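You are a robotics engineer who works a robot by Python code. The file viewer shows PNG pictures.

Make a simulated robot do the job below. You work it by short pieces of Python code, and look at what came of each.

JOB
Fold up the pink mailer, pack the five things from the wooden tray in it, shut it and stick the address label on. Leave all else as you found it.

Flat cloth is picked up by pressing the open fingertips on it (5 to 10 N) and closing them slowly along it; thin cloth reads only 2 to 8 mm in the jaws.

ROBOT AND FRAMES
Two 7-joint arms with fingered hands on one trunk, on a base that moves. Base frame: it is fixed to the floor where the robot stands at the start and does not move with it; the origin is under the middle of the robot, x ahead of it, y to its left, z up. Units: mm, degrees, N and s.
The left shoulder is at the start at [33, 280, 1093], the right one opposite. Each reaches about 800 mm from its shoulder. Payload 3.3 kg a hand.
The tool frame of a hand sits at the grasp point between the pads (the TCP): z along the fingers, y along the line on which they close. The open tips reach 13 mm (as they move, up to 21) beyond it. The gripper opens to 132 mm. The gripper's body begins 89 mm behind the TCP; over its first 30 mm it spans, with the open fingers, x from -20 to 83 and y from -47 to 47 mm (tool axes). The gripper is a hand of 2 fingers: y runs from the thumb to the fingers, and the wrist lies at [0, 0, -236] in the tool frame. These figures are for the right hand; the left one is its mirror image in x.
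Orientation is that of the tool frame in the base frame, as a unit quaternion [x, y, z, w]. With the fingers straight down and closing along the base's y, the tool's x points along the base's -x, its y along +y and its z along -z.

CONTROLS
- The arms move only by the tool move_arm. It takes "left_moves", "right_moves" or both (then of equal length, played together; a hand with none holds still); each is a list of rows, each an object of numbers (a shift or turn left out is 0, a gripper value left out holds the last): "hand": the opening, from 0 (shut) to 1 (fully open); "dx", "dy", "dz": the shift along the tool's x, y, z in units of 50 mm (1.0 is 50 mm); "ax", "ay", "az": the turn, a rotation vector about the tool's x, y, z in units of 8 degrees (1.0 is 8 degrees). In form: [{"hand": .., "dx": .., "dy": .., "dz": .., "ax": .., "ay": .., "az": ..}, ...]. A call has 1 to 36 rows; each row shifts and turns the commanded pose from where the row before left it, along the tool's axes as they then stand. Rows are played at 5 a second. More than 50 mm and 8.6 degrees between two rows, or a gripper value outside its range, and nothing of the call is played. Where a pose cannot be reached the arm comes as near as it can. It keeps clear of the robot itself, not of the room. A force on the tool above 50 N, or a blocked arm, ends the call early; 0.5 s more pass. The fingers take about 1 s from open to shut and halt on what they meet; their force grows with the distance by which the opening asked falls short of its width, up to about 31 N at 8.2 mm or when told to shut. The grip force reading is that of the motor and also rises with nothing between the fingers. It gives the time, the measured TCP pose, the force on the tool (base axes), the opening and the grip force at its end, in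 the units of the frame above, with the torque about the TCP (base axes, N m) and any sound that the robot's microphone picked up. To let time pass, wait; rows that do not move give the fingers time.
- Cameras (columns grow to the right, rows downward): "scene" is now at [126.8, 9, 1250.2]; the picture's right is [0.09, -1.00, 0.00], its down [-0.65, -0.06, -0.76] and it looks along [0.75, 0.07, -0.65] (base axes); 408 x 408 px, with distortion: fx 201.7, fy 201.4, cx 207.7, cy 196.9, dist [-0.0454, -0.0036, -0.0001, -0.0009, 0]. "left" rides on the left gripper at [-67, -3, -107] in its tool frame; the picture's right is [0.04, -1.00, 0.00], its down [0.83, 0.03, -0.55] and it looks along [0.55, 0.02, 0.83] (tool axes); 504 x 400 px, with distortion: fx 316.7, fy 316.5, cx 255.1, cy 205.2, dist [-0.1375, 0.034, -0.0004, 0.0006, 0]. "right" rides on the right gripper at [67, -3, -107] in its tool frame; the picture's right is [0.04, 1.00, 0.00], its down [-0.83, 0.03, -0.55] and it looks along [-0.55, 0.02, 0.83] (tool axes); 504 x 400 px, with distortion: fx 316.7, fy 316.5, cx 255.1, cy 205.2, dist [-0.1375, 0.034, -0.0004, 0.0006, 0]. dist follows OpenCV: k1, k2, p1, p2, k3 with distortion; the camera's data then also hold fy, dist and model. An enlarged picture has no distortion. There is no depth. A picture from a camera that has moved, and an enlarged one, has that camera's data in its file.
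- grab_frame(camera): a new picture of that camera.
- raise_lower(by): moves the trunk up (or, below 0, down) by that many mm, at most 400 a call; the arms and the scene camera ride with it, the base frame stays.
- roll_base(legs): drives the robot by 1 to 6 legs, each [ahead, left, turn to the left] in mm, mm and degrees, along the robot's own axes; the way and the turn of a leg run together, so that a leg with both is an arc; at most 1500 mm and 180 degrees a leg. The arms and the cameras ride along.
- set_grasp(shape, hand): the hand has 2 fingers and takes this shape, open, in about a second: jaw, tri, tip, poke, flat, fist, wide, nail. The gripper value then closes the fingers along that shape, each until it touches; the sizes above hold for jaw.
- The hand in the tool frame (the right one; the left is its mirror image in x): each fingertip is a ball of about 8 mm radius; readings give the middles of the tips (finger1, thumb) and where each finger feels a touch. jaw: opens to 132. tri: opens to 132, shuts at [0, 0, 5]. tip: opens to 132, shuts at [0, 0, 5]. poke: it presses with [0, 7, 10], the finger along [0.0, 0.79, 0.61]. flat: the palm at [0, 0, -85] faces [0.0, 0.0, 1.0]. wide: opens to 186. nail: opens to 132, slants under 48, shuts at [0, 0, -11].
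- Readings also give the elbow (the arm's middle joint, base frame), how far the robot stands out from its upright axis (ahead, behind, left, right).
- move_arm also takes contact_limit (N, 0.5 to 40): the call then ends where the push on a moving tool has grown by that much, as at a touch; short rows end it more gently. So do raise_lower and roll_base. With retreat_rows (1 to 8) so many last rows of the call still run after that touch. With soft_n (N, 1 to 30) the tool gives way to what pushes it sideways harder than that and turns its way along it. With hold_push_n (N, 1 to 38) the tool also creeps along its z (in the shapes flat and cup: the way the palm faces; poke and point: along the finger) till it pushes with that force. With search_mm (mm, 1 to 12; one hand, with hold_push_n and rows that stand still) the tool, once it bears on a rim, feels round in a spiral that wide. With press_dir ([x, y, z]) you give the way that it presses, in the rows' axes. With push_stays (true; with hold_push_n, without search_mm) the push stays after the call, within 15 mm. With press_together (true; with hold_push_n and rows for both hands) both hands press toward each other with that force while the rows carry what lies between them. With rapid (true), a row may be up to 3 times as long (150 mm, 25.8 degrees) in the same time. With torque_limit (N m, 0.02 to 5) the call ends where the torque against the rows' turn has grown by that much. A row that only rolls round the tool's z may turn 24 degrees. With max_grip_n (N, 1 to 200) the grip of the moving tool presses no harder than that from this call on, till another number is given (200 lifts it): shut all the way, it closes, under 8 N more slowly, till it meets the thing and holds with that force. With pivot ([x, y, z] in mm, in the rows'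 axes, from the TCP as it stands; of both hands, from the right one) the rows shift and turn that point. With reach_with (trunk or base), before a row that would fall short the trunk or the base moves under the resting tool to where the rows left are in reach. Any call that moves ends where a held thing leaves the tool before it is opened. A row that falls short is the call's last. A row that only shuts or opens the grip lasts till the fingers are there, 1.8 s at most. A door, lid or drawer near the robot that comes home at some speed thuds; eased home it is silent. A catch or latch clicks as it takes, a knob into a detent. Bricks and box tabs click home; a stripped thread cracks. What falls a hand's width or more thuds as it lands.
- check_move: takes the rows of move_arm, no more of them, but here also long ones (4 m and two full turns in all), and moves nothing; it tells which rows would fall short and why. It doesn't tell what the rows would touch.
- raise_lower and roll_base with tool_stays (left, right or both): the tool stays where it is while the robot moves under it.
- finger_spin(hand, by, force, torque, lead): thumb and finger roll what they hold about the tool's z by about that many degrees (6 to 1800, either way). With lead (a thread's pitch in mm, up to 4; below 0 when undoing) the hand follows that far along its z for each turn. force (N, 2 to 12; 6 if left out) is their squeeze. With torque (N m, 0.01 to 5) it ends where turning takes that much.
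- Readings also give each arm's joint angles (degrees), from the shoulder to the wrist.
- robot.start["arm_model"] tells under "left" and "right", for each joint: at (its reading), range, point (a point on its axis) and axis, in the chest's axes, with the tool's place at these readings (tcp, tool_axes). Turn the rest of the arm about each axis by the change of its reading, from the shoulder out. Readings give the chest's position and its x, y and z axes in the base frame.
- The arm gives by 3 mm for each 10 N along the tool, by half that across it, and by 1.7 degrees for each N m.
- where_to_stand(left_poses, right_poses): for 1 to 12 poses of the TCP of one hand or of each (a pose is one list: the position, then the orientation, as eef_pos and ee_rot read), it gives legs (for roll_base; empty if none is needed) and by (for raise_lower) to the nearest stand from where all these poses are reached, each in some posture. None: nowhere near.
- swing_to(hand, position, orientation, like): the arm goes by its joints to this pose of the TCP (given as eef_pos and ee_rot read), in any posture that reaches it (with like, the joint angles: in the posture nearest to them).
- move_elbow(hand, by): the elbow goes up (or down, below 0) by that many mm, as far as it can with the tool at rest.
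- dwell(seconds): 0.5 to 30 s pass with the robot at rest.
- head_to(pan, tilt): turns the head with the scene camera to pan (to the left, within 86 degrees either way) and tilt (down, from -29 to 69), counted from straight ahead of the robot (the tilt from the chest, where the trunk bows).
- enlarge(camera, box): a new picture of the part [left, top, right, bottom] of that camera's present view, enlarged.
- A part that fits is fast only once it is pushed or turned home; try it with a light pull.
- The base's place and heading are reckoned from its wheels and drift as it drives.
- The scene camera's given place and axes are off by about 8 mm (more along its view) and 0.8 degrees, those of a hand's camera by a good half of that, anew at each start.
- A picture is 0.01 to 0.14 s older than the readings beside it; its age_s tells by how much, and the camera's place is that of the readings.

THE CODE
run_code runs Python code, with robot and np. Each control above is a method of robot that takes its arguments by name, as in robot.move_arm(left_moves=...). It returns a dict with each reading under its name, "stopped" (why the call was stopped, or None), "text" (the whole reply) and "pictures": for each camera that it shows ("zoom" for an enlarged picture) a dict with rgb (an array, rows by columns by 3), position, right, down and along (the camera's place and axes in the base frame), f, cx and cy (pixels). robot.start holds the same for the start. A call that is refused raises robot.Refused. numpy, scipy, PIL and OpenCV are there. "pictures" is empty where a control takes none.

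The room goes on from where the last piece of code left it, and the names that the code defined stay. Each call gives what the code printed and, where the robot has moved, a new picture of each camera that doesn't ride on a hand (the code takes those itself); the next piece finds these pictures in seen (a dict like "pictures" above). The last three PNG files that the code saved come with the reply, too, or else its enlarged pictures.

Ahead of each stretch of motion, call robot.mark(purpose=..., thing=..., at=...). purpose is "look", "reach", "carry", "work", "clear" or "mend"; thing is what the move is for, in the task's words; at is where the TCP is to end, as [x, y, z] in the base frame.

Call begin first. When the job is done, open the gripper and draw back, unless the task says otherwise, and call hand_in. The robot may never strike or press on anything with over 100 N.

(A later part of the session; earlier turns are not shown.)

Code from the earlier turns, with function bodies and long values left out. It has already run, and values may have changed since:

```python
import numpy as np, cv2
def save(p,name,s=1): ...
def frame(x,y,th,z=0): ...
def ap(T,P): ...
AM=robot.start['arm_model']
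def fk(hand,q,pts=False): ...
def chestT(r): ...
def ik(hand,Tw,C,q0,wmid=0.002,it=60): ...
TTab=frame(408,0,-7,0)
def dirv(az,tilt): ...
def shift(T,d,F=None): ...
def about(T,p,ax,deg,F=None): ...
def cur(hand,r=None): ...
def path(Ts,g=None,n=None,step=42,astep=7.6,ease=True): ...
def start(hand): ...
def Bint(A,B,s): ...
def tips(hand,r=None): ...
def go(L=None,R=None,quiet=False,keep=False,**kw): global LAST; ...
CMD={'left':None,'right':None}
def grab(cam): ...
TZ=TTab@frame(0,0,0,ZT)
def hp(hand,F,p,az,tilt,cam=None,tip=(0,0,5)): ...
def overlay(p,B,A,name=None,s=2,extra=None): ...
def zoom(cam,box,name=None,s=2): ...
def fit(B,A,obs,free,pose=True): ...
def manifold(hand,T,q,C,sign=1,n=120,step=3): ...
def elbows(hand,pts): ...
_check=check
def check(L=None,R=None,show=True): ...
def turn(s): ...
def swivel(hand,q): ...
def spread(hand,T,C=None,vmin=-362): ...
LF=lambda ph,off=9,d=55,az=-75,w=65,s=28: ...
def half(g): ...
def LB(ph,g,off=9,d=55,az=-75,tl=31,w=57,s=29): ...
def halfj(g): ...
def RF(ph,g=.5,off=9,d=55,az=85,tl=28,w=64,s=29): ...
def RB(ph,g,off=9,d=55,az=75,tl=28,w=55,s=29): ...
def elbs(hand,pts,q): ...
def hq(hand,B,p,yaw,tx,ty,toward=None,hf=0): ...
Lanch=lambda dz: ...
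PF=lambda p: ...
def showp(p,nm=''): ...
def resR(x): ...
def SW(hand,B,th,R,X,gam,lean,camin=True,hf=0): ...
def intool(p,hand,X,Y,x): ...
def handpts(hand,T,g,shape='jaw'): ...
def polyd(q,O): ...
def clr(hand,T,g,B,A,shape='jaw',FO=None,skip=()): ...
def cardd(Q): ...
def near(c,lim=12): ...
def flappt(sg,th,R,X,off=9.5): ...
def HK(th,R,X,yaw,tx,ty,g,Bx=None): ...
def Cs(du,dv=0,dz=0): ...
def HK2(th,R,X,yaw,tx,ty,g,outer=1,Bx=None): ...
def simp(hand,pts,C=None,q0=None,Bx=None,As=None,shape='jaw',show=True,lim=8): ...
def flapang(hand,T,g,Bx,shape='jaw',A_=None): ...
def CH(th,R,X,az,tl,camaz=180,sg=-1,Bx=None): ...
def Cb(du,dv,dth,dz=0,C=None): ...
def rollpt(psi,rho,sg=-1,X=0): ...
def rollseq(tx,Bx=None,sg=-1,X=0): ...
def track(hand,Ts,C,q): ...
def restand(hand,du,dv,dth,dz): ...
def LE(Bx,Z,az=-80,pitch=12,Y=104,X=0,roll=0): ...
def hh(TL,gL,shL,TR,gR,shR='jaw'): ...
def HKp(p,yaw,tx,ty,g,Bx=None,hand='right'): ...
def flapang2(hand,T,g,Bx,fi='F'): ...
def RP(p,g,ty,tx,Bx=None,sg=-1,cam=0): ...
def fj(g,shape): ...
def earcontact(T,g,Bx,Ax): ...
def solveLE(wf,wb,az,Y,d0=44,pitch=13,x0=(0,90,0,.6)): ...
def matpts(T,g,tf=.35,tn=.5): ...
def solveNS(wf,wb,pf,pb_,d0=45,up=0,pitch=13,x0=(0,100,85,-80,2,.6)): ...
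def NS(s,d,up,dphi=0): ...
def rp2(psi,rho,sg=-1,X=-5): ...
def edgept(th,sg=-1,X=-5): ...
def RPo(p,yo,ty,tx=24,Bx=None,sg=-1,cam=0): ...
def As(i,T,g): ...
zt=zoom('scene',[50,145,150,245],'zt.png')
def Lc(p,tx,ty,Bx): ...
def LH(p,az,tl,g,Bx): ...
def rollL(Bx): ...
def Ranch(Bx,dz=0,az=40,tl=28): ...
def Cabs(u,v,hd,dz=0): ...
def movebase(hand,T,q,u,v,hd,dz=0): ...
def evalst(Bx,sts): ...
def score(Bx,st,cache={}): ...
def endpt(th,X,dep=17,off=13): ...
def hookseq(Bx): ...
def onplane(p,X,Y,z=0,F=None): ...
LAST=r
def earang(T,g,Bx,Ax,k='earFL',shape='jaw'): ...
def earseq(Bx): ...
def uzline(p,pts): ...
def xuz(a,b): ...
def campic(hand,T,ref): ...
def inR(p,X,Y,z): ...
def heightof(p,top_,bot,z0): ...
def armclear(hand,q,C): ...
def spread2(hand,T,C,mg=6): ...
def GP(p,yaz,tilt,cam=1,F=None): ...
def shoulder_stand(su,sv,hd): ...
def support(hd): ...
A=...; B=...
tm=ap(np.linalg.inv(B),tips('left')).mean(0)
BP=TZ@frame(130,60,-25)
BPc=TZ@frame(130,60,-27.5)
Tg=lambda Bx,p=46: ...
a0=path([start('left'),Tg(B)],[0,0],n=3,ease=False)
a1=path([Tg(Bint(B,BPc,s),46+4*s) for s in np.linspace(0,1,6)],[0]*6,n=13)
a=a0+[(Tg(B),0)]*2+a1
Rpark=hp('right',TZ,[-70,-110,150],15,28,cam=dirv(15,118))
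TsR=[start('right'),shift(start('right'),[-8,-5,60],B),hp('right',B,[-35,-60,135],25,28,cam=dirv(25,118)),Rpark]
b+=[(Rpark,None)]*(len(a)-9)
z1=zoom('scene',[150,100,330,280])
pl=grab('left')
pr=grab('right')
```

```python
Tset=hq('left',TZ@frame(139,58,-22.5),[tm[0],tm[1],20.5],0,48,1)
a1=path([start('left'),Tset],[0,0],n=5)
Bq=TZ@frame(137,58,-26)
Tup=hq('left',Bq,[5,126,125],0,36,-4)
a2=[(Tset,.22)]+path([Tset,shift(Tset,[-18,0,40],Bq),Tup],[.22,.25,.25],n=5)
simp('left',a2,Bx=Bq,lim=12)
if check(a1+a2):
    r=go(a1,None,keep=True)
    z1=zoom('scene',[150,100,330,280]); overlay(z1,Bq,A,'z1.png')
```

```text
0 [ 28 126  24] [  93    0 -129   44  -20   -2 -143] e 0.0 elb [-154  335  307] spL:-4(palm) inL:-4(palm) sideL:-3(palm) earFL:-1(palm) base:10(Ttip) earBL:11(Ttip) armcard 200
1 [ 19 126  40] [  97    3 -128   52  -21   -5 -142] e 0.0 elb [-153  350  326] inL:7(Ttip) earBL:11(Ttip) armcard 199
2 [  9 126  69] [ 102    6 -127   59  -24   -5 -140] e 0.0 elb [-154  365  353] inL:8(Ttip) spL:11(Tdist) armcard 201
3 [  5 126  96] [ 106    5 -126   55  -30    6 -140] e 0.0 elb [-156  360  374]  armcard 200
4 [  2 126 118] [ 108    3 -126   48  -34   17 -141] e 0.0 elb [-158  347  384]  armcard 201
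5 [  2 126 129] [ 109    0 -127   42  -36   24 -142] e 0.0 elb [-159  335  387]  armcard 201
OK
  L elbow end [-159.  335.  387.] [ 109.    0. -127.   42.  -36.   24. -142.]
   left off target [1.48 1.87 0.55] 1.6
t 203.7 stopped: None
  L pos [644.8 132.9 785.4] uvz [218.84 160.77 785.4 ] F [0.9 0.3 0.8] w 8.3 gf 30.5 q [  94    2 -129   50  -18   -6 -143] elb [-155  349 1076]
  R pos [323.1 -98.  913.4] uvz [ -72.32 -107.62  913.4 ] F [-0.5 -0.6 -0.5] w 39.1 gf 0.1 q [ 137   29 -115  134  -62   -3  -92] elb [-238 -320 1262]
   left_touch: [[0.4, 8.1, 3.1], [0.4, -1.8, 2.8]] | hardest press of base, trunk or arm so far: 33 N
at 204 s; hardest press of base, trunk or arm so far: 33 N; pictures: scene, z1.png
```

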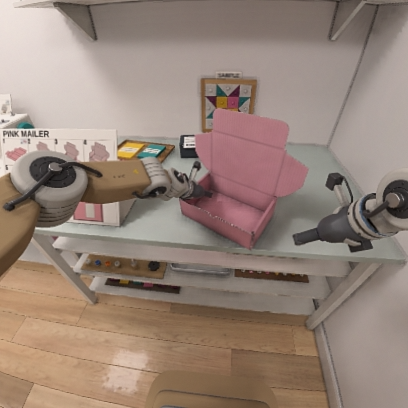

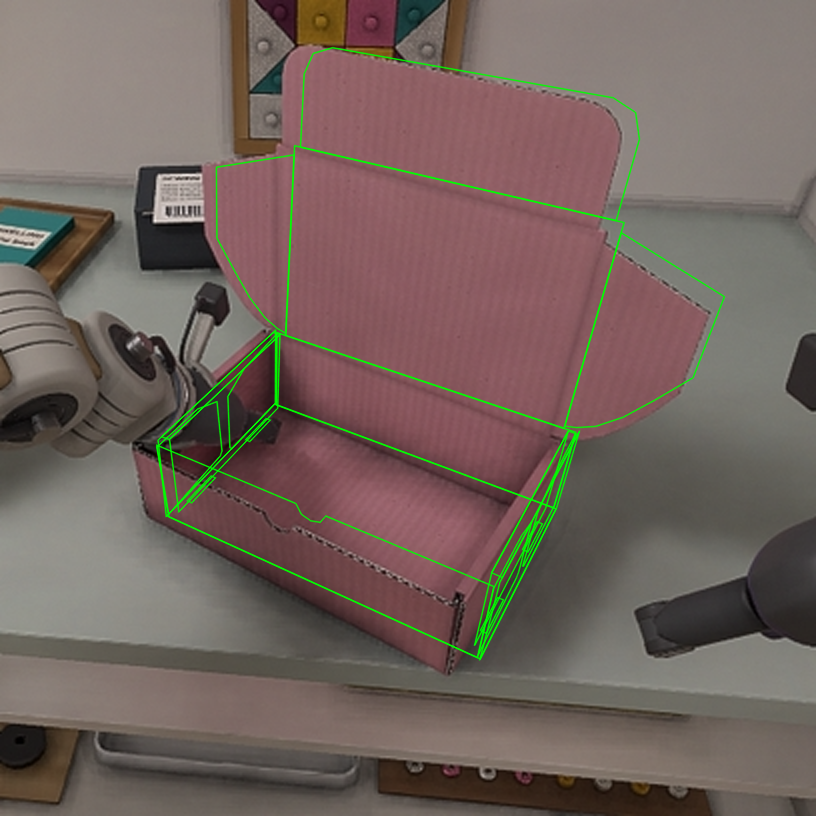

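```python
import inspect
z1=zoom('scene',[150,100,330,280])
B0=TZ@frame(124,66,-31)
B1,A1=fit(B0,A,[(z1,143,451,'front',-156.4,123.3),(z1,454,606,'front',-156.4,-123.3),(z1,448,671,'front',-80.2,-123.3),(z1,203,165,'wingL',281.4,181.6),(z1,709,313,'wingR',281.4,-181.6)],['lid'])
overlay(z1,B1,A1,'o1.png'); save(z1,'z1.png',2)
s=grab('scene'); save(s,'s.png',2)
print(B1[2,3], B[2,3], TZ[2,3], TTab[2,3])
```

```text
res mm [6.53 4.63 1.27 4.02 0.72]
box at u,v [126.55  71.7 ] angle -28.7
{'lid': np.float64(-2.7)}
760.9999999999999 760.9999999999999 760.9999999999999 0.0
at 204 s; hardest press of base, trunk or arm so far: 33 N; pictures: o1.png, z1.png, s.png
```

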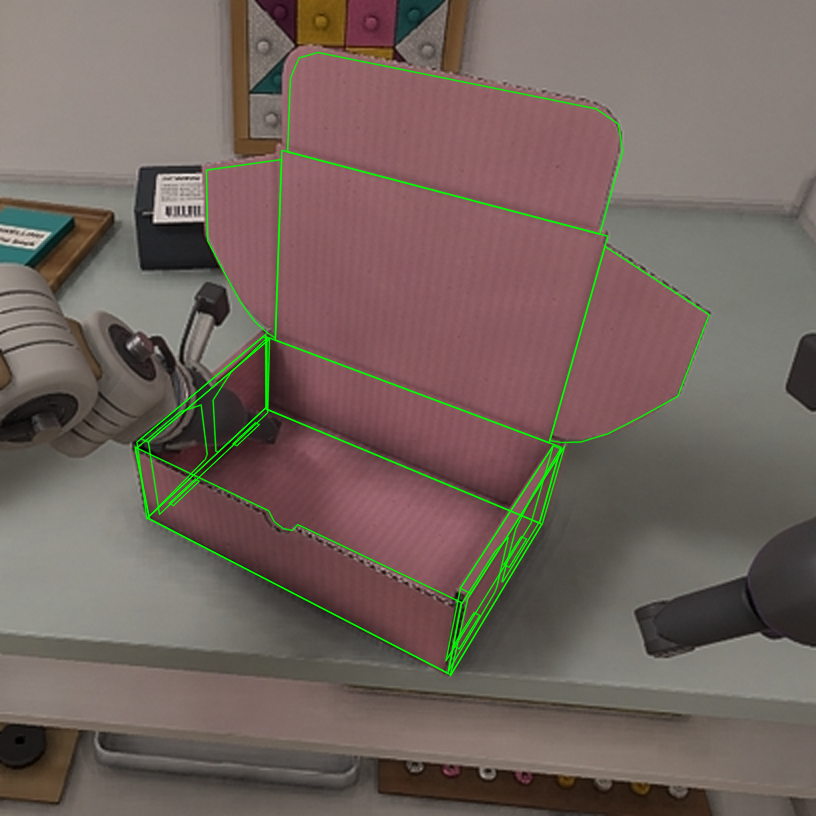

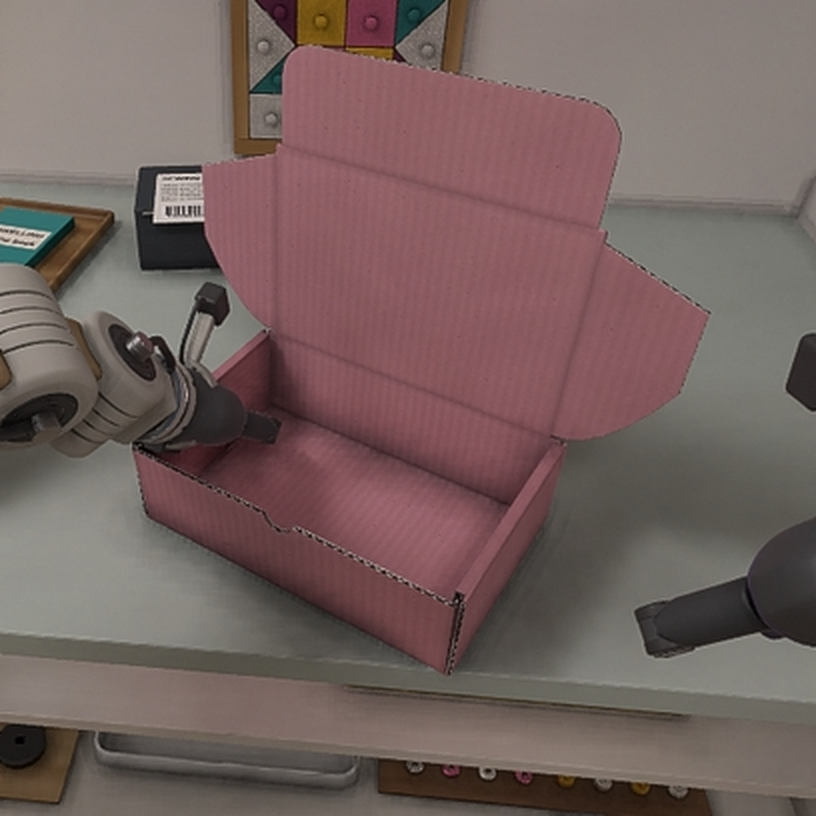

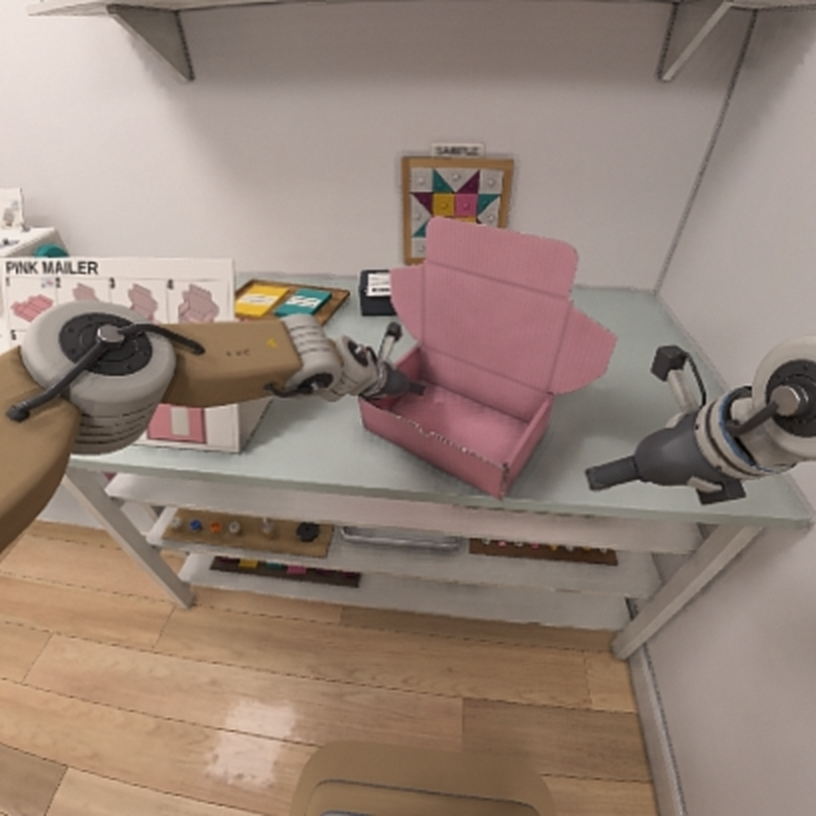

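```python
B=B1; A=A1
showp(a2); print(np.linalg.inv(B)@cur('left'))
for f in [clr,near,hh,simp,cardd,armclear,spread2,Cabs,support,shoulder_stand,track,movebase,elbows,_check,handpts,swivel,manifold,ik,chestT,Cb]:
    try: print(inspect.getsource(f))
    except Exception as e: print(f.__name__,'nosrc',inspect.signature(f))
print(LAST['text'])
```

```text
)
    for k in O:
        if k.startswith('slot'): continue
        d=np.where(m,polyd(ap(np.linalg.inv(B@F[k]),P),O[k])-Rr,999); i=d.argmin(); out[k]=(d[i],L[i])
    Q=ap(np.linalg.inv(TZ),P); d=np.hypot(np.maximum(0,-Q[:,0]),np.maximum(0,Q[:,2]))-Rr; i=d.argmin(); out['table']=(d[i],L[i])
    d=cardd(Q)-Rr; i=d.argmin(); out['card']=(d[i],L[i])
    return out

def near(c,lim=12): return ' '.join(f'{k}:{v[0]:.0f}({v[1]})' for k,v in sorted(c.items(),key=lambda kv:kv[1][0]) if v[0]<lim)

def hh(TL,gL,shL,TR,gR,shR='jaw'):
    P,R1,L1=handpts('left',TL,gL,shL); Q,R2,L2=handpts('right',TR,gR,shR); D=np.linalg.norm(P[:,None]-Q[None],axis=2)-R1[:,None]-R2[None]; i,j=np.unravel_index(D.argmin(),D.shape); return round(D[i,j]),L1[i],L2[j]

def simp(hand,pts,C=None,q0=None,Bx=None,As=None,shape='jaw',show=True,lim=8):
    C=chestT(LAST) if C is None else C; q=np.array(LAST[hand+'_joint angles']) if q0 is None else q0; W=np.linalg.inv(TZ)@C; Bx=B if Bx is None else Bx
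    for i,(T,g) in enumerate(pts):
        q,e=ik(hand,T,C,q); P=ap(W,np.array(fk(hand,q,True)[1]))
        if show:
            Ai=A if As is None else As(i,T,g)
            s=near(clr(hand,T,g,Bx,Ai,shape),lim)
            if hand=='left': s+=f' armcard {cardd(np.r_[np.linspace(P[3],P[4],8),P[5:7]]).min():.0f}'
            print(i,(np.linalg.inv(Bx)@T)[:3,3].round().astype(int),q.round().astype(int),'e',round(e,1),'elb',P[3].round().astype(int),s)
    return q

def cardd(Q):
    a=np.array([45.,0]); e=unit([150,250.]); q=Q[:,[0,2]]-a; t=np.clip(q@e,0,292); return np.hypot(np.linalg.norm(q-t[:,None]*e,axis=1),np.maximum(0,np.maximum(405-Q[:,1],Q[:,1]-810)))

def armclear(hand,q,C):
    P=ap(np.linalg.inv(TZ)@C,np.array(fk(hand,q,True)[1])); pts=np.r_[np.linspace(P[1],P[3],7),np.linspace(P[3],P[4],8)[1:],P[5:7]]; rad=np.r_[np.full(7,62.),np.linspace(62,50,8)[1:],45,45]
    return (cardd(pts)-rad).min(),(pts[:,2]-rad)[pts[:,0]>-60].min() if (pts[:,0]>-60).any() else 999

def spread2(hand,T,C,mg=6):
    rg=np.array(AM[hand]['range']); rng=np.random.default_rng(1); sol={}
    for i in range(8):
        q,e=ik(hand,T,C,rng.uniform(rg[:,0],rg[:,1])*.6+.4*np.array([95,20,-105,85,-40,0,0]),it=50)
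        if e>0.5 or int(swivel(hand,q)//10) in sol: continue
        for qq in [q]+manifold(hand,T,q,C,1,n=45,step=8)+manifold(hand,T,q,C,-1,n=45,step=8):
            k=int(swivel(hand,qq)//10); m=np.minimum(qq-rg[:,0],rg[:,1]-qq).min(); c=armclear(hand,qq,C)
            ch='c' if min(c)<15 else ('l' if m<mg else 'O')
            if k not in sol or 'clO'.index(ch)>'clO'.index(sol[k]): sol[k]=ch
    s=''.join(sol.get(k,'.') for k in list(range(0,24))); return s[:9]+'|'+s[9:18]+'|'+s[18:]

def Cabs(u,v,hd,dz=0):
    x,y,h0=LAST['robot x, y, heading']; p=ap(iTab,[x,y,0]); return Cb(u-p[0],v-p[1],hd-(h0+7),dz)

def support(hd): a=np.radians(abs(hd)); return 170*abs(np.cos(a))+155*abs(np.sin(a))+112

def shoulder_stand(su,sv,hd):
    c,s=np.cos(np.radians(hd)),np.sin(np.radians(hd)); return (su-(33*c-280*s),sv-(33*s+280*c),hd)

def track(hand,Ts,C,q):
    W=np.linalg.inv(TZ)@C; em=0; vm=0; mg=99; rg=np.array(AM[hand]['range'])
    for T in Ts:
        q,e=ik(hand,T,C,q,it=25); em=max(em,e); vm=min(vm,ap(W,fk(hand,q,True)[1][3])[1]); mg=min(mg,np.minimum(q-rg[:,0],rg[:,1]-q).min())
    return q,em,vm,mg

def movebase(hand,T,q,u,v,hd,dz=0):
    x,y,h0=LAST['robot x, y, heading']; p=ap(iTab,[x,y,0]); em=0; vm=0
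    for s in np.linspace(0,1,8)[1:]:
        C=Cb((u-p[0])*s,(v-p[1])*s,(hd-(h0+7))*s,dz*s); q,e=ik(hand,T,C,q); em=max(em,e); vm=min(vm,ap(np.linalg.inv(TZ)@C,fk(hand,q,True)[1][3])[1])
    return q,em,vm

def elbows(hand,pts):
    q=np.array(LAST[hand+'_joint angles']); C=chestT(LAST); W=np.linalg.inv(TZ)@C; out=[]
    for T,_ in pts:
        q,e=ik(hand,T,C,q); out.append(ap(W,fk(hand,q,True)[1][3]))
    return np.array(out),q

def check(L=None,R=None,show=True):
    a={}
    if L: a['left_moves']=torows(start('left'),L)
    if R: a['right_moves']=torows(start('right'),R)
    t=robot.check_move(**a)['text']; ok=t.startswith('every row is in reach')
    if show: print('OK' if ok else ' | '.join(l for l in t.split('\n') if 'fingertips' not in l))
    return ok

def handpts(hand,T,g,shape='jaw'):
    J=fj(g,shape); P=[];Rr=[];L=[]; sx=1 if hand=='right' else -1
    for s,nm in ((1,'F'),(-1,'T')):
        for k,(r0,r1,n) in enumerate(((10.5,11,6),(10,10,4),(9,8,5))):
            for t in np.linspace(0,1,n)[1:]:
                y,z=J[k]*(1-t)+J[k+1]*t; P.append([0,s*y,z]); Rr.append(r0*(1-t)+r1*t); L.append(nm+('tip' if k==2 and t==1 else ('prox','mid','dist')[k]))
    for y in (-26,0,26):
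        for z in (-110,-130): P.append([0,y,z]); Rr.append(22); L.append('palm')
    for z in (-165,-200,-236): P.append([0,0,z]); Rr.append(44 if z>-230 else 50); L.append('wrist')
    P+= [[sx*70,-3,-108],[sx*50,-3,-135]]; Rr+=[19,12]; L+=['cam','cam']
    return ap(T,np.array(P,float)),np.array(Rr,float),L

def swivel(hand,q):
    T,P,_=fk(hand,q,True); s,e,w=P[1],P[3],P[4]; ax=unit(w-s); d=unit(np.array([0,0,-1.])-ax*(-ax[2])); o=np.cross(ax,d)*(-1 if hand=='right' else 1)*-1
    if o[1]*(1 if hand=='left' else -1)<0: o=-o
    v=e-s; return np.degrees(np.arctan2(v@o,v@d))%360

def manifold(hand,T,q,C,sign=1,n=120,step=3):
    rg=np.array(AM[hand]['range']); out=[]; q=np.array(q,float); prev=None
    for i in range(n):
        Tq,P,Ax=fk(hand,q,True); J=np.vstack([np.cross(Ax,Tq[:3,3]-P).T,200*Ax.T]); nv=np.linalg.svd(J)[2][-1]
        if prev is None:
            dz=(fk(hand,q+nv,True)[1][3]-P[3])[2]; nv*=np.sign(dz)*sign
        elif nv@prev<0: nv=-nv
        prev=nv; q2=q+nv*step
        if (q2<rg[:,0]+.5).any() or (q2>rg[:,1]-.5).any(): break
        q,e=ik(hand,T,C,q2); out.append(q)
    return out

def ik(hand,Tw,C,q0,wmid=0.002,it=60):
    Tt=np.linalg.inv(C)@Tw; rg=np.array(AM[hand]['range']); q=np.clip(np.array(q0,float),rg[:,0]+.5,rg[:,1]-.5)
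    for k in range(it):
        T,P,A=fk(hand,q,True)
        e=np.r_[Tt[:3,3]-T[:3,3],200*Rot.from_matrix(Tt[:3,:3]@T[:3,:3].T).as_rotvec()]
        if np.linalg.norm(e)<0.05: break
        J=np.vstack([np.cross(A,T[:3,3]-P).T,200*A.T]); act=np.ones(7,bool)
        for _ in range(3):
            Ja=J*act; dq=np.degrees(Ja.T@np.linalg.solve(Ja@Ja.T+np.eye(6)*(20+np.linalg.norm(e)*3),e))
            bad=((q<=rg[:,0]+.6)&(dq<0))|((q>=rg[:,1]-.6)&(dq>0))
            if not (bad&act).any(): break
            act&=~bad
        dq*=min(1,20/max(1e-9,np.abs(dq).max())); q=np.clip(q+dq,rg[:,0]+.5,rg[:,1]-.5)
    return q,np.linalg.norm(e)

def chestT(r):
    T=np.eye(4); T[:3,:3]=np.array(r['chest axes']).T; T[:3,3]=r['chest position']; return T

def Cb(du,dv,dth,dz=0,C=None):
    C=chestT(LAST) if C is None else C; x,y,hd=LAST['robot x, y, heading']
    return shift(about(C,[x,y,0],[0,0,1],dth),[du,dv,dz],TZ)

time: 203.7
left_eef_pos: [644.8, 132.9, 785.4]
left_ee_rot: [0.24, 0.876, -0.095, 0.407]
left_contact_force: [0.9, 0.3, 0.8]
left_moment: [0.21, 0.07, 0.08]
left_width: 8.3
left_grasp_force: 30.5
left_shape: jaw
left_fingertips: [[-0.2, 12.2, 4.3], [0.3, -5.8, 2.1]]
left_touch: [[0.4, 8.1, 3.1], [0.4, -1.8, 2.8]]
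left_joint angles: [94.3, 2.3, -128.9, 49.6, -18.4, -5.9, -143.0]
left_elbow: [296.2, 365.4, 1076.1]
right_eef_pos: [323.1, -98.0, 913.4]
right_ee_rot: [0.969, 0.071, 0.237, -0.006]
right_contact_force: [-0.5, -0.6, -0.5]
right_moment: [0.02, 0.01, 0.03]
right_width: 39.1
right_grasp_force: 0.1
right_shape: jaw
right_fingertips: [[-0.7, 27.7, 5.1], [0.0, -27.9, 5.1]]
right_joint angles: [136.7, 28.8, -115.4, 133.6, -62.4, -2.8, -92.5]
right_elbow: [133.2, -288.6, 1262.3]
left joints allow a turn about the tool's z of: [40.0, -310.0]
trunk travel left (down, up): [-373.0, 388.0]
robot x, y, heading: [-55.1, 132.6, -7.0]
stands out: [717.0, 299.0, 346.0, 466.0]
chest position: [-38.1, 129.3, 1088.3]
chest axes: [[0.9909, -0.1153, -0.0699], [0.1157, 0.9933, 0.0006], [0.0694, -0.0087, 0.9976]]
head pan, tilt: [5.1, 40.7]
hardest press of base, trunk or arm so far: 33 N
at 204 s; hardest press of base, trunk or arm so far: 33 N; pictures: none, as the robot has not moved
```

```python
showp(a2); print((np.linalg.inv(B)@cur('left')).round(2)); print(CMD['left'] is None, (np.linalg.inv(TZ)@start('left')).round(2))
print(near(clr('left',cur('left'),0.04,B,A),25))
l=grab('left'); overlay(l,B,A,'l.png')
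```

```text
[ 38. 120.  24.] z [ 0.74  0.09 -0.67] y [-0.11  0.99  0.02] 0.22
 [ 29. 120.  40.] z [ 0.74  0.09 -0.67] y [-0.11  0.99  0.02] 0.23
 [ 19. 119.  69.] z [ 0.73  0.08 -0.68] y [-0.1   0.99  0.01] 0.25
 [ 14. 119.  96.] z [ 0.67  0.03 -0.74] y [-0.08  1.   -0.02] 0.25
 [ 12. 119. 118.] z [ 0.62 -0.01 -0.79] y [-0.06  1.   -0.05] 0.25
 [ 12. 119. 129.] z [ 0.59 -0.03 -0.81] y [-0.05  1.   -0.07] 0.25
[[ -0.65  -0.1    0.75  38.2 ]
 [ -0.04   0.99   0.1  122.44]
 [ -0.76   0.03  -0.65  24.4 ]
 [  0.     0.     0.     1.  ]]
False [[ -0.61   0.38   0.69 217.6 ]
 [  0.27   0.92  -0.27 158.73]
 [ -0.74   0.02  -0.67  23.85]
 [  0.     0.     0.     1.  ]]
spL:-4(palm) inL:-4(palm) sideL:-1(palm) earFL:0(palm) earBL:1(Ftip) front:9(wrist) base:10(Ttip) table:13(Ttip)
at 204 s; hardest press of base, trunk or arm so far: 33 N; pictures: l.png
```

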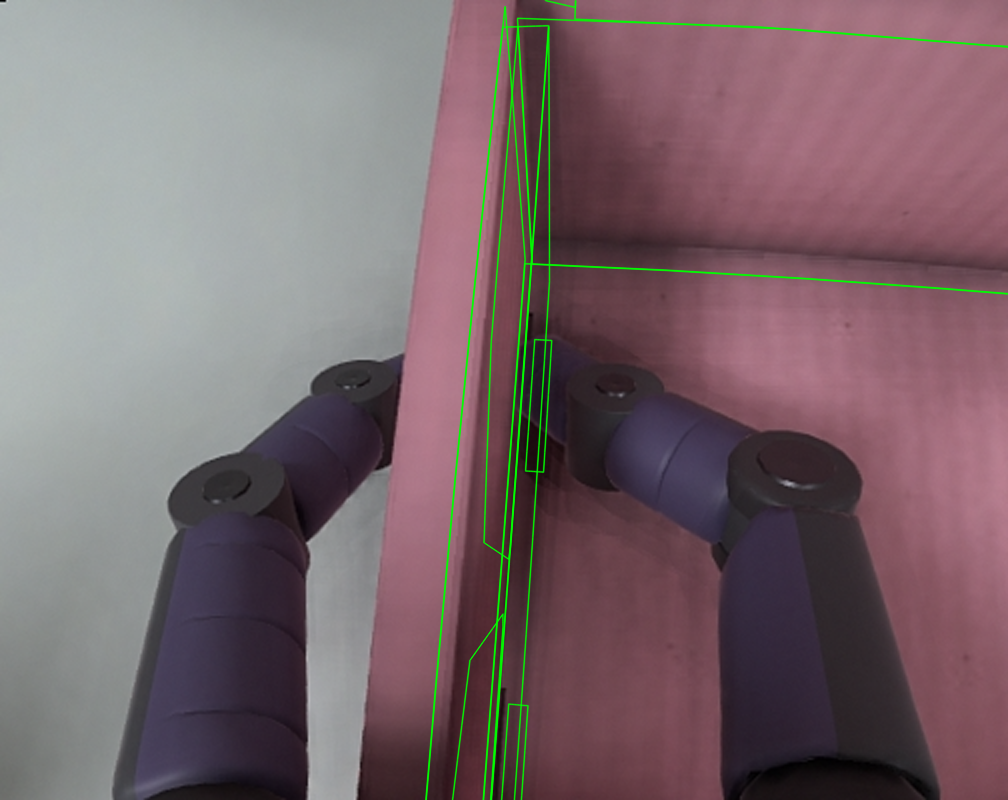

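```python
T0=start('left'); T1=shift(about(T0,T0[:3,3],[0,0,1],6),[10,-2,0],TZ)
a=path([T0,T1],n=3)
if check(a):
    robot.mark(purpose='carry',thing='pink mailer',at=[float(x) for x in T1[:3,3]])
    go(a,keep=True)
z1=zoom('scene',[150,100,330,280],'z1.png'); l=grab('left'); save(l,'l.png',2)
```

```text
OK
  L elbow end [-157.  309.  297.] [  91.   -5. -128.   37.  -25.   -3. -139.]
   left off target [1.79 1.18 1.35] 1.5
t 204.7 stopped: None
  L pos [654.8 129.  786.2] uvz [229.24 158.12 786.2 ] F [ 0.2 -0.8 -0.2] w 8.2 gf 31.3 q [  92   -2 -128   42  -23   -7 -139] elb [-156  318 1064]
  R pos [323.1 -98.2 913.4] uvz [ -72.3  -107.81  913.4 ] F [-0.2 -0.2 -1. ] w 39.1 gf 0.1 q [ 137   29 -115  134  -62   -3  -92] elb [-238 -320 1262]
   left_touch: [[0.2, 7.7, 3.9], [-0.2, -1.5, 3.0]] | hardest press of base, trunk or arm so far: 33 N
at 205 s; hardest press of base, trunk or arm so far: 33 N; pictures: scene, z1.png, l.png
```

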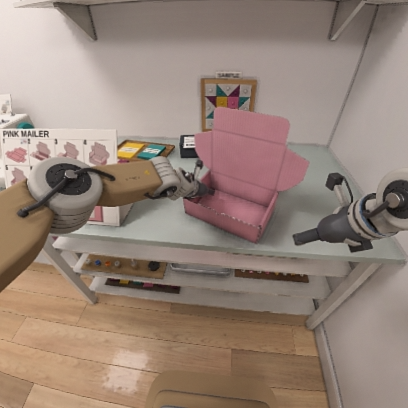

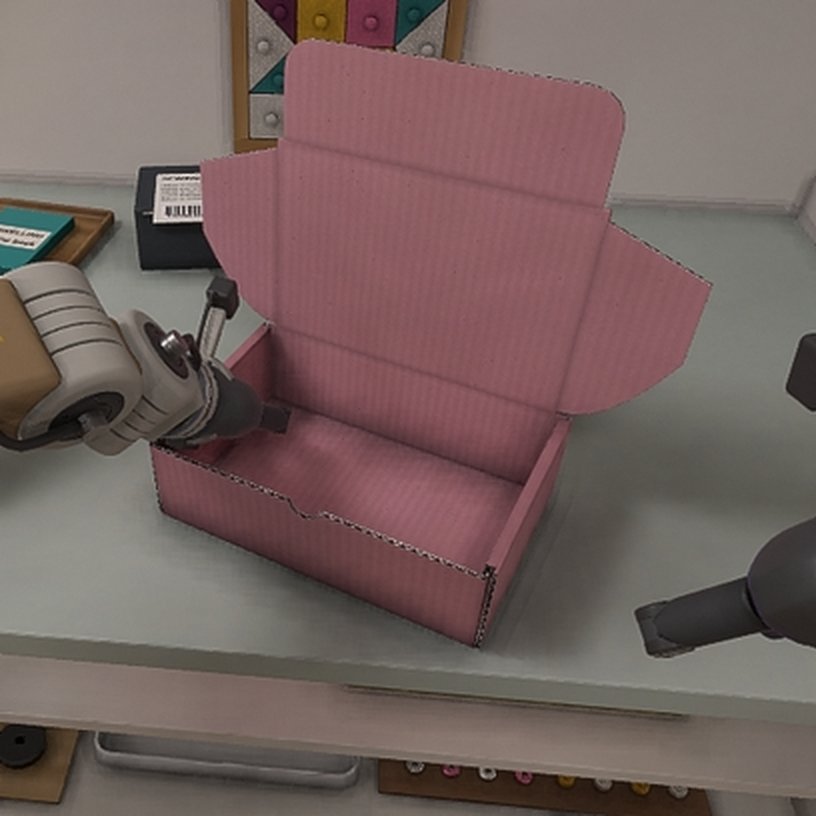

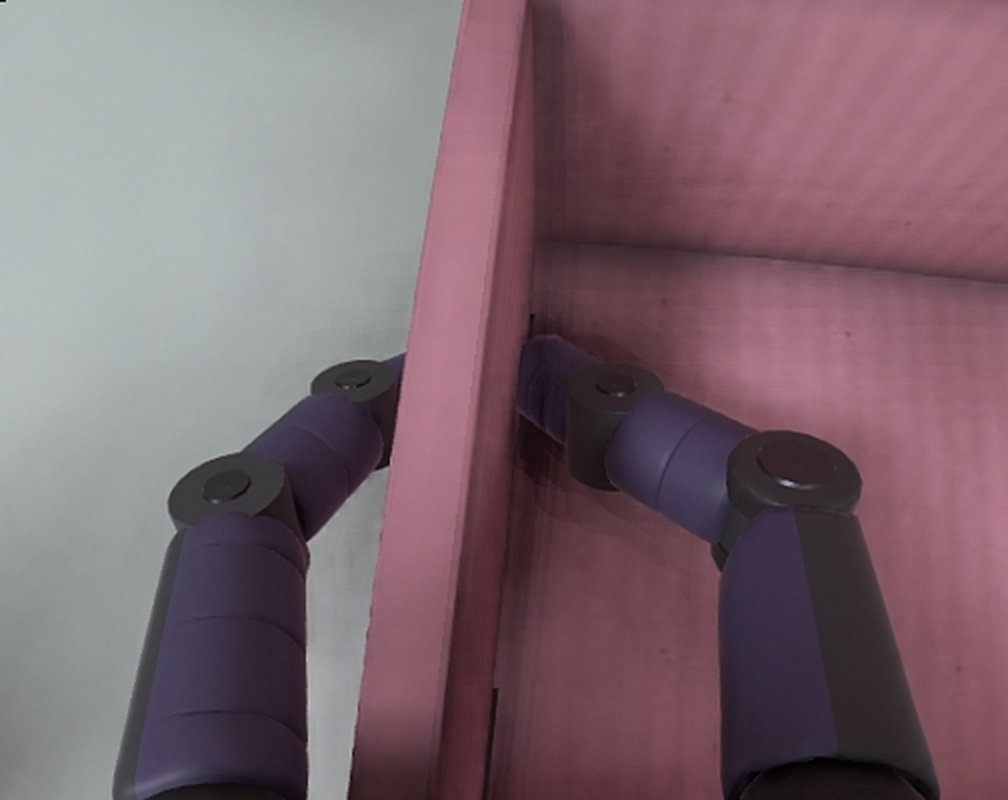

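```python
B,A=fit(B,A,[(z1,153,446,'front',-156.4,123.3),(z1,486,577,'front',-156.4,-123.3),(z1,478,646,'front',-80.2,-123.3),(z1,162,511,'front',-80.2,123.3),(z1,201,160,'wingL',281.4,181.6),(z1,712,286,'wingR',281.4,-181.6),(z1,610,211,'lid',309,-114.8)],['lid'])
print((np.linalg.inv(B)@cur('left')).round(2))
T0=start('left')
Tup=shift(about(T0,T0[:3,3],T0[:3,1],-14),[-30,0,115],B)
print((np.linalg.inv(B)@Tup).round(2))
Tup2=shift(about(T0,T0[:3,3],T0[:3,1],14),[-30,0,115],B)
print((np.linalg.inv(B)@Tup2).round(2))
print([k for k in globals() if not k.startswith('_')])
```

```text
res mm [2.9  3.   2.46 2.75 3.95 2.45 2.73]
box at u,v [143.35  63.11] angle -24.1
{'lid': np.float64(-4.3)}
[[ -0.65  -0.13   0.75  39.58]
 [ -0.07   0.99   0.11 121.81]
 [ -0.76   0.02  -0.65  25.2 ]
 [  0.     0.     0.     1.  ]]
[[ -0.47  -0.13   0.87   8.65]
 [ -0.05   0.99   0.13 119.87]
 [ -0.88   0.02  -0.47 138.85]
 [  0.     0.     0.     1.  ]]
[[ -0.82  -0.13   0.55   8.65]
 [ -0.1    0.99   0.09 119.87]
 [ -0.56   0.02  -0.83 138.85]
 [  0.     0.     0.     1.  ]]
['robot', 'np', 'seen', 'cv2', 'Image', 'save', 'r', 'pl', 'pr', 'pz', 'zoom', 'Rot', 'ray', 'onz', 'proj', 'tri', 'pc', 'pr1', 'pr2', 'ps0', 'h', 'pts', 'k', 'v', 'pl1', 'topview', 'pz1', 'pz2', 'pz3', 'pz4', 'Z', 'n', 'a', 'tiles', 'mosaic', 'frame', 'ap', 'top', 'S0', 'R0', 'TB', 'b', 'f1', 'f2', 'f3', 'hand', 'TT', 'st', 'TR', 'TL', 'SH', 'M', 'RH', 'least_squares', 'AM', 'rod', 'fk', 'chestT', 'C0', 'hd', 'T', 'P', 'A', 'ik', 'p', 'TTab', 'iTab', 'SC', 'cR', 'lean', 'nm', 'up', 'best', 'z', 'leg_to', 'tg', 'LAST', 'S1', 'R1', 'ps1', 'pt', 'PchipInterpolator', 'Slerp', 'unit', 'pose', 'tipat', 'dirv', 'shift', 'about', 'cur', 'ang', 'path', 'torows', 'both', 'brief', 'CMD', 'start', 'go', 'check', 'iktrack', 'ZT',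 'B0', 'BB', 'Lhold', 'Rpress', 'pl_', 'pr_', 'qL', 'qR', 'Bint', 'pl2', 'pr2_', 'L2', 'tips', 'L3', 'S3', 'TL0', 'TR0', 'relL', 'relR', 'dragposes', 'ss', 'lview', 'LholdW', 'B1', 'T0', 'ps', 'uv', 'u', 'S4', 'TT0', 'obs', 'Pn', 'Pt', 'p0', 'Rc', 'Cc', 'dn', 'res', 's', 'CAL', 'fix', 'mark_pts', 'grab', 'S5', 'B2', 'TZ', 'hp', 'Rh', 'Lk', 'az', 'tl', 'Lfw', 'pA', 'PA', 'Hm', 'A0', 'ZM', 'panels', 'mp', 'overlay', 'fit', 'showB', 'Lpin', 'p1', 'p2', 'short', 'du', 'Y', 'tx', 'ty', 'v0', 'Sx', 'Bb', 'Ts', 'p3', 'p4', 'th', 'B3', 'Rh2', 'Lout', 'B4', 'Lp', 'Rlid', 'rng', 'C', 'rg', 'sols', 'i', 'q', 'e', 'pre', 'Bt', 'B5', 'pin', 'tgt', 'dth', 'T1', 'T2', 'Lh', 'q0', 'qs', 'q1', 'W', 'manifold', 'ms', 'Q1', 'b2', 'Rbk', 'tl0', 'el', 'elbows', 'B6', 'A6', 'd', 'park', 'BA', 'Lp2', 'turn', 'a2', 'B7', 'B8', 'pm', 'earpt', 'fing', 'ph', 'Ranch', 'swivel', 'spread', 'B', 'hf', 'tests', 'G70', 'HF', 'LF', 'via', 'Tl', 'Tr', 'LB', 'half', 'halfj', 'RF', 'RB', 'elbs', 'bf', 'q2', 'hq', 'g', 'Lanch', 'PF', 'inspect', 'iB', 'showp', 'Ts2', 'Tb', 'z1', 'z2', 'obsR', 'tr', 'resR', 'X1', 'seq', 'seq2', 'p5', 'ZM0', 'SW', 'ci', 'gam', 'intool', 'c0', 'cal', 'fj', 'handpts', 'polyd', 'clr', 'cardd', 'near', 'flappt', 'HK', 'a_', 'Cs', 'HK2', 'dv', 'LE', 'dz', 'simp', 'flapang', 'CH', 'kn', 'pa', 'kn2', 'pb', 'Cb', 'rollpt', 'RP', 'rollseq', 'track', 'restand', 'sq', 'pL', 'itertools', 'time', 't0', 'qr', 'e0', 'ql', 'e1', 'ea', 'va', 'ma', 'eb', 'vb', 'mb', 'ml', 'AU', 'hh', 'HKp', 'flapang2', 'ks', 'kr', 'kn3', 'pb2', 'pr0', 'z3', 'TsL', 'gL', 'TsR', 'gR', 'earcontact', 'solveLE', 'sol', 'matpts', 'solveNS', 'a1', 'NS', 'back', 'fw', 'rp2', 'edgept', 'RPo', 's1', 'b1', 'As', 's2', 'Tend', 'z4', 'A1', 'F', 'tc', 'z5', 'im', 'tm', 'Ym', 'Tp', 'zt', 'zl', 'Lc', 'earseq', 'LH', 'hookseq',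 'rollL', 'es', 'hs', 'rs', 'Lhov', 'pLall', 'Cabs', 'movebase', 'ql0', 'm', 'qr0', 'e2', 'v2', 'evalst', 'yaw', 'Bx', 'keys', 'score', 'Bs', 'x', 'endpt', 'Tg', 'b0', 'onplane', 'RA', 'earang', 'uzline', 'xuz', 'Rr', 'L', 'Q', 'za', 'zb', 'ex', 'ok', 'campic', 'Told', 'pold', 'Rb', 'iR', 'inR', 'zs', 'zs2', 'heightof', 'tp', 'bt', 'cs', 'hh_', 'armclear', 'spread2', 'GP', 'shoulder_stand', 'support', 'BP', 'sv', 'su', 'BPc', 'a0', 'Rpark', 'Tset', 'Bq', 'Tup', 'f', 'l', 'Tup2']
at 205 s; hardest press of base, trunk or arm so far: 33 N; pictures: none, as the robot has not moved
```

```python
save(zt,'zt.png',2); zz=zoom('scene',[100,115,190,205],'zz.png'); print(zt['position'], ap(np.linalg.inv(TZ),zt['position']))
import glob,os
print(sorted(glob.glob('*.png'),key=os.path.getmtime)); print(os.getcwd())
```

```text
[ 146.76  228.81 1250.5 ] [-287.17  195.27  489.5 ]
['z.png', 'd.png', 'e.png', 'c.png', 'a.png', 'b.png', 'r0.png', 'z3.png', 'z5.png', 'z4.png', 'zl.png', 't.png', 'z2.png', 'za.png', 'zb.png', 'zs.png', 'zs2.png', 'r.png', 'o1.png', 's.png', 'z1.png', 'l.png', 'zt.png', 'zz.png']
/workdir/runs/start0
at 205 s; hardest press of base, trunk or arm so far: 33 N; pictures: zt.png, zz.png
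```

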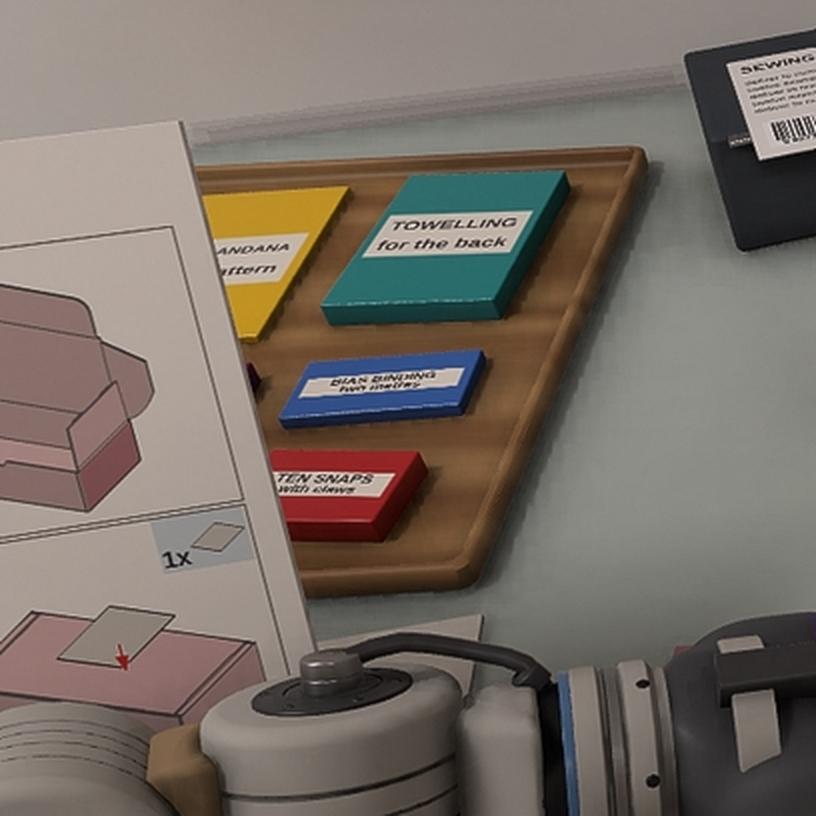

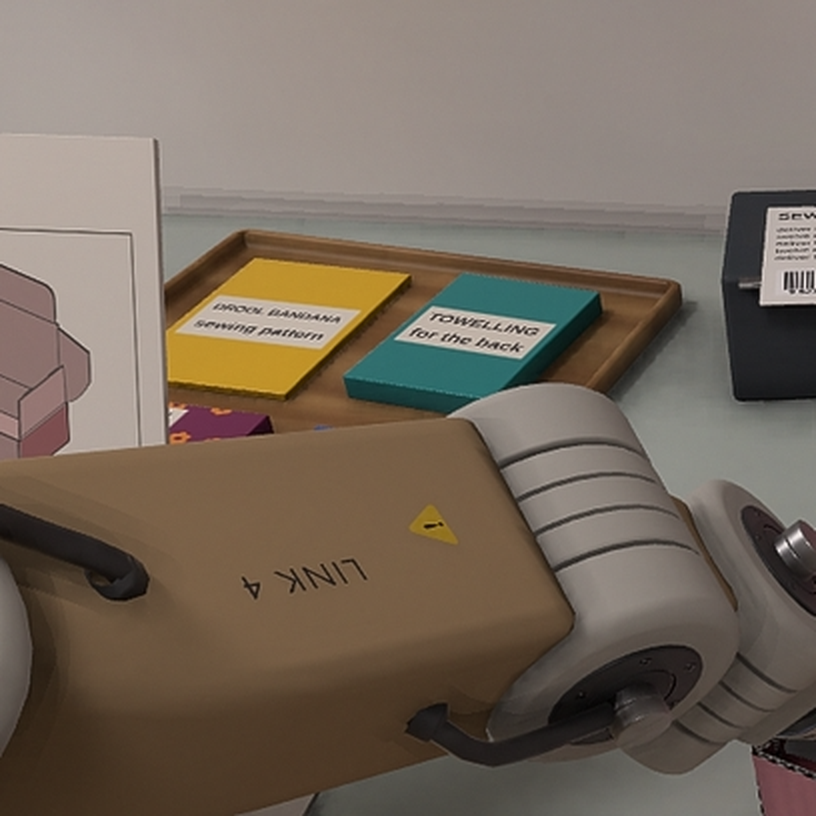

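```python
print('teal zz',[onplane(zz,*p,z=19).round()[:2] for p in [(344,376),(466,273),(599,291)]],'zt',[onplane(zt,*p,z=19).round()[:2] for p in [(322,306),(412,174),(567,171),(498,302)]])
print('yellow zz',[onplane(zz,*p,z=9).round()[:2] for p in [(255,258),(411,274),(287,394)]],'zt',[onplane(zt,*p,z=9).round()[:2] for p in [(349,186),(256,338)]])
print('purple zz',[onplane(zz,*p,z=20).round()[:2] for p in [(269,416),(170,404)]],'zt',[onplane(zt,*p,z=20).round()[:2] for p in [(250,362)]])
print('blue zt',[onplane(zt,*p,z=14).round()[:2] for p in [(279,416),(313,353),(484,350),(462,406)]])
print('red zt',[onplane(zt,*p,z=20).round()[:2] for p in [(415,451),(381,518)]])
print('tray zz',[onplane(zz,*p,z=16).round()[:2] for p in [(241,229),(681,280)]],'zt',[onplane(zt,*p,z=16).round()[:2] for p in [(645,148),(475,572)]])
for g in (0,.3,.5,.7,.8,.9,1): print(g,np.array(fj(g,'jaw')).round().tolist())
print(AM['left']['range'])
```

```text
teal zz [array([459., 501.]), array([582., 474.]), array([566., 391.])] zt [array([461., 501.]), array([586., 476.]), array([566., 390.]), array([441., 415.])]
yellow zz [array([611., 615.]), array([598., 514.]), array([455., 533.])] zt [array([600., 515.]), array([455., 535.])]
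purple zz [array([414., 523.]), array([421., 579.])] zt [array([418., 526.])]
blue zt [array([378., 507.]), array([427., 501.]), array([407., 419.]), array([364., 424.])]
red zt [array([327., 438.]), array([284., 446.])]
tray zz [array([634., 632.]), array([589., 349.])] zt [array([587., 349.]), array([243., 404.])]
0 [[29.0, -90.0], [39.0, -45.0], [21.0, -20.0], [8.0, 5.0]]
0.3 [[29.0, -90.0], [46.0, -48.0], [34.0, -22.0], [28.0, 5.0]]
0.5 [[29.0, -90.0], [51.0, -50.0], [43.0, -23.0], [41.0, 5.0]]
0.7 [[29.0, -90.0], [55.0, -51.0], [52.0, -23.0], [54.0, 5.0]]
0.8 [[29.0, -90.0], [56.0, -52.0], [57.0, -23.0], [61.0, 5.0]]
0.9 [[29.0, -90.0], [58.0, -52.0], [61.0, -23.0], [67.0, 5.0]]
1 [[29.0, -90.0], [60.0, -53.0], [66.0, -23.0], [74.0, 5.0]]
[[-66.0, 170.0], [-23.0, 147.0], [-147.0, 147.0], [2.0, 144.0], [-84.0, 84.0], [-115.0, 115.0], [-172.0, 172.0]]
at 205 s; hardest press of base, trunk or arm so far: 33 N; pictures: none, as the robot has not moved
```

```python
byaw=-24.1
def inbox(X,Y,Z,tilt,cam=1,yaw=-90): return GP((X,Y,Z),yaw,tilt,cam,B)
tests={'teal':lambda c:GP((513,445,12),-11.7,12,c),'yel20':lambda c:GP((533,574,12),-7.5,20,c),'yel10':lambda c:GP((533,574,12),-7.5,10,c),'purp':lambda c:GP((350,580,12),-7,0,c),'red':lambda c:GP((310,478,12),-12,0,c),'box12':lambda c:inbox(0,0,15,12,c),'box0':lambda c:inbox(0,0,50,0,c),'boxhi':lambda c:inbox(0,20,130,12,c)}
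for hd,sv,dz in ((-60,400,90),(-60,450,90),(-75,420,90)):
    u=76-12-support(hd); sv_=shoulder_stand(0,sv,hd)[1]; C=Cabs(u,sv_,hd,dz)
    print('stand',round(u),round(sv_),hd,dz,'shoulder',ap(np.linalg.inv(TZ)@C,fk('left',np.zeros(7),True)[1][1]).round())
    for k,f in tests.items(): print('  ',k.ljust(6),spread2('left',f(1),C),'   ',spread2('left',f(-1),C))
```

```text
stand -267 289 -60 90 shoulder [-11. 400. 417.]
   teal   ccccO....|lOOOOOOOO|lllOOO     cccOOOOOO|OOOOOOOOO|l.....
   yel20  ccccOOOOO|l...OOOOO|l...ll     ccccOOOOO|OOOOOOOOO|O.....
   yel10  .........|......OO.|......     .........|......OO.|......
   purp   ........l|OOOOOOOOO|OOOOOO     ........l|OOOOOOOOO|OOOOl.
   red    ........l|OOOOOOOOO|OOOOOO     ........l|OOOOOOOOO|OOOO..
   box12  .........|.........|......     .......lO|OOOOO....|......
   box0   .........|.........|......     .........|lOOOOl...|......
   boxhi  .........|.........|......     ........l|OOOOl....|......
stand -267 339 -60 90 shoulder [-11. 450. 417.]
   teal   ccccl...l|OOOO.llll|.llOOO     ccccOOOOO|OOOO.llll|......
   yel20  ccccclOl.|...OOOOOO|OlOOOO     ccccccOOO|OOOOOOOOO|Ol....
   yel10  .........|....OO...|......     OO.......|....OOO..|.O....
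   purp   ........l|OOOOOOOOO|OOOOOO     ........l|OOOOOOOOO|OOOO..
   red    ........l|OOOOOOOOO|OOOOOO     ........l|OOOOOOOOO|OOOl..
   box12  ll....ll.|.........|......     ll....lOO|OOOOO....|......
   box0   .........|.........|......     .........|lOOOOl...|......
   boxhi  .........|.........|......     ........l|OOOOl....|......
stand -242 379 -75 90 shoulder [ 35. 421. 417.]
   teal   ......lOO|OOOOOOOOO|OOOOOO     c....llOO|OOOOOOOOO|OOOl..
   yel20  cc.....OO|OOOOOOOOO|OOOOOO     cc.......|....lOOOO|OOOOOO
   yel10  cc......O|OllOOOOOO|OOOOOO     cc.......|.....OOOO|OOOOOO
   purp   .........|lOOOOOOOO|OOOOOO     .........|...lOOOOO|OOOOOO
   red    ........l|OOOOOOOOO|OOOOOO     .........|OOOOOOOOO|OOOOl.
   box12  l........|.........|......     l......lO|OOOOl....|......
   box0   .........|lOOOl....|......     .........|lOOOO....|......
   boxhi  .........|.OOOOl...|......     ........l|OOOOOl...|......
at 205 s; hardest press of base, trunk or arm so far: 33 N; pictures: none, as the robot has not moved
```

```python
def VT(u,v,z,az,tilt=0): return GP((u,v,z),az,tilt,-1)
def VB(X,Y,Z,yaw=-90,tilt=0): return GP((X,Y,Z),yaw,tilt,-1,B)
def transit(t=0): return [VB(0,8,115,-88,t),VB(-5,150,122,-62,0),VB(22,258,120,-30,0),VT(355,335,112,-30)]
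items={'teal':VT(513,445,12,-11.7,5),'yel':VT(533,574,12,-7.5,14),'purp':VT(350,580,12,-7),'red':VT(310,478,12,-12)}
def cyc(C,sw,show=False):
    rg=np.array(AM['left']['range']); rng=np.random.default_rng(0); T=VB(0,0,15); best=None
    for i in range(12):
        q,e=ik('left',T,C,np.array([90,20,-110,100,-40,0,0])+rng.normal(0,25,7))
        if e>.5: continue
        for qq in [q]+manifold('left',T,q,C,1,n=40,step=5)+manifold('left',T,q,C,-1,n=40,step=5):
            d=abs(swivel('left',qq)-sw)+(0 if qq[2]<0 else 50)
            if best is None or d<best[0]: best=(d,qq)
    q=best[1]; out=[f'sw{swivel("left",q):.0f} {q.round().astype(int)}']
    for k,Ti in items.items():
        Ts=[T]+transit()+[shift(Ti,[0,0,65]),Ti]; p=path(Ts); p=p+p[::-1][1:]+[(T,None)]; em=0; mg=99; cm=999; jm=0
        for Tt,_ in p:
            q,e=ik('left',Tt,C,q,it=30); em=max(em,e); m=np.minimum(q-rg[:,0],rg[:,1]-q)
            if m.min()<mg: mg=m.min(); jm=m.argmin()+1
            cm=min(cm,armclear('left',q,C)[0])
            if show: print(k,(np.linalg.inv(TZ)@Tt)[:3,3].round(),q.round(),round(swivel('left',q)),near(clr('left',Tt,.8,B,A),20))
        out.append(f'{k} e{em:.0f} m{mg:.0f}(q{jm}) c{cm:.0f} sw{swivel("left",q):.0f}')
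    return ' | '.join(out)
for hd,sv,dz in ((-55,470,70),(-65,470,70),(-65,510,70),(-75,490,70),(-65,470,120)):
    u=76-20-support(hd); sv_=shoulder_stand(0,sv,hd)[1]; C=Cabs(u,sv_,hd,dz)
    print('stand',round(u),round(sv_),hd,dz,'shoulder',ap(np.linalg.inv(TZ)@C,fk('left',np.zeros(7),True)[1][1]).round())
    for sw in (110,135): print('   ',cyc(C,sw))
```

```text
stand -280 336 -55 70 shoulder [-35. 470. 397.]
    sw110 [  94   12 -111   67  -70    8   -4] | teal e5 m0(q5) c27 sw120 | yel e0 m0(q5) c51 sw120 | purp e86 m0(q5) c71 sw128 | red e86 m0(q1) c70 sw128
    sw135 [ 104    7 -135   74  -49   22   11] | teal e5 m0(q3) c27 sw120 | yel e0 m0(q5) c51 sw120 | purp e86 m0(q5) c71 sw128 | red e86 m0(q1) c70 sw128
stand -268 382 -65 70 shoulder [ -3. 471. 397.]
    sw110 [  95   21 -112   72  -69    7    3] | teal e0 m0(q3) c81 sw132 | yel e63 m0(q3) c72 sw130 | purp e63 m0(q1) c103 sw130 | red e63 m0(q1) c70 sw130
    sw135 [ 106   15 -137   78  -48   20   17] | teal e0 m0(q3) c81 sw132 | yel e63 m0(q3) c72 sw130 | purp e63 m0(q1) c103 sw130 | red e63 m0(q1) c70 sw130
stand -268 422 -65 70 shoulder [ -3. 511. 397.]
    sw110 [  92   11 -111   51  -72   12   -7] | teal e0 m0(q5) c73 sw127 | yel e3 m0(q5) c68 sw137 | purp e85 m0(q5) c76 sw130 | red e85 m0(q1) c70 sw130
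    sw135 [ 101    8 -136   61  -52   27   10] | teal e0 m1(q3) c79 sw133 | yel e3 m0(q3) c68 sw137 | purp e85 m0(q5) c76 sw130 | red e85 m0(q1) c70 sw130
stand -250 449 -75 70 shoulder [ 27. 491. 397.]
    sw110 [  94   24 -112   67  -70    9    5] | teal e30 m0(q3) c79 sw135 | yel e53 m0(q3) c19 sw132 | purp e52 m0(q1) c103 sw132 | red e52 m0(q1) c70 sw132
    sw135 [ 105   19 -138   74  -49   22   20] | teal e30 m0(q3) c79 sw135 | yel e53 m0(q3) c19 sw132 | purp e52 m0(q1) c103 sw132 | red e52 m0(q1) c70 sw132
stand -268 382 -65 120 shoulder [ -3. 471. 447.]
    sw110 [  88   18 -112   65  -65    5   -1] | teal e0 m0(q5) c89 sw109 | yel e0 m0(q5) c104 sw115 | purp e0 m0(q5) c88 sw109 | red e0 m0(q5) c70 sw110
    sw135 [  98   13 -138   72  -46   17   15] | teal e0 m0(q3) c103 sw131 | yel e0 m0(q3) c104 sw121 | purp e0 m0(q5) c88 sw109 | red e0 m0(q5) c70 sw110
at 205 s; hardest press of base, trunk or arm so far: 33 N; pictures: none, as the robot has not moved
```

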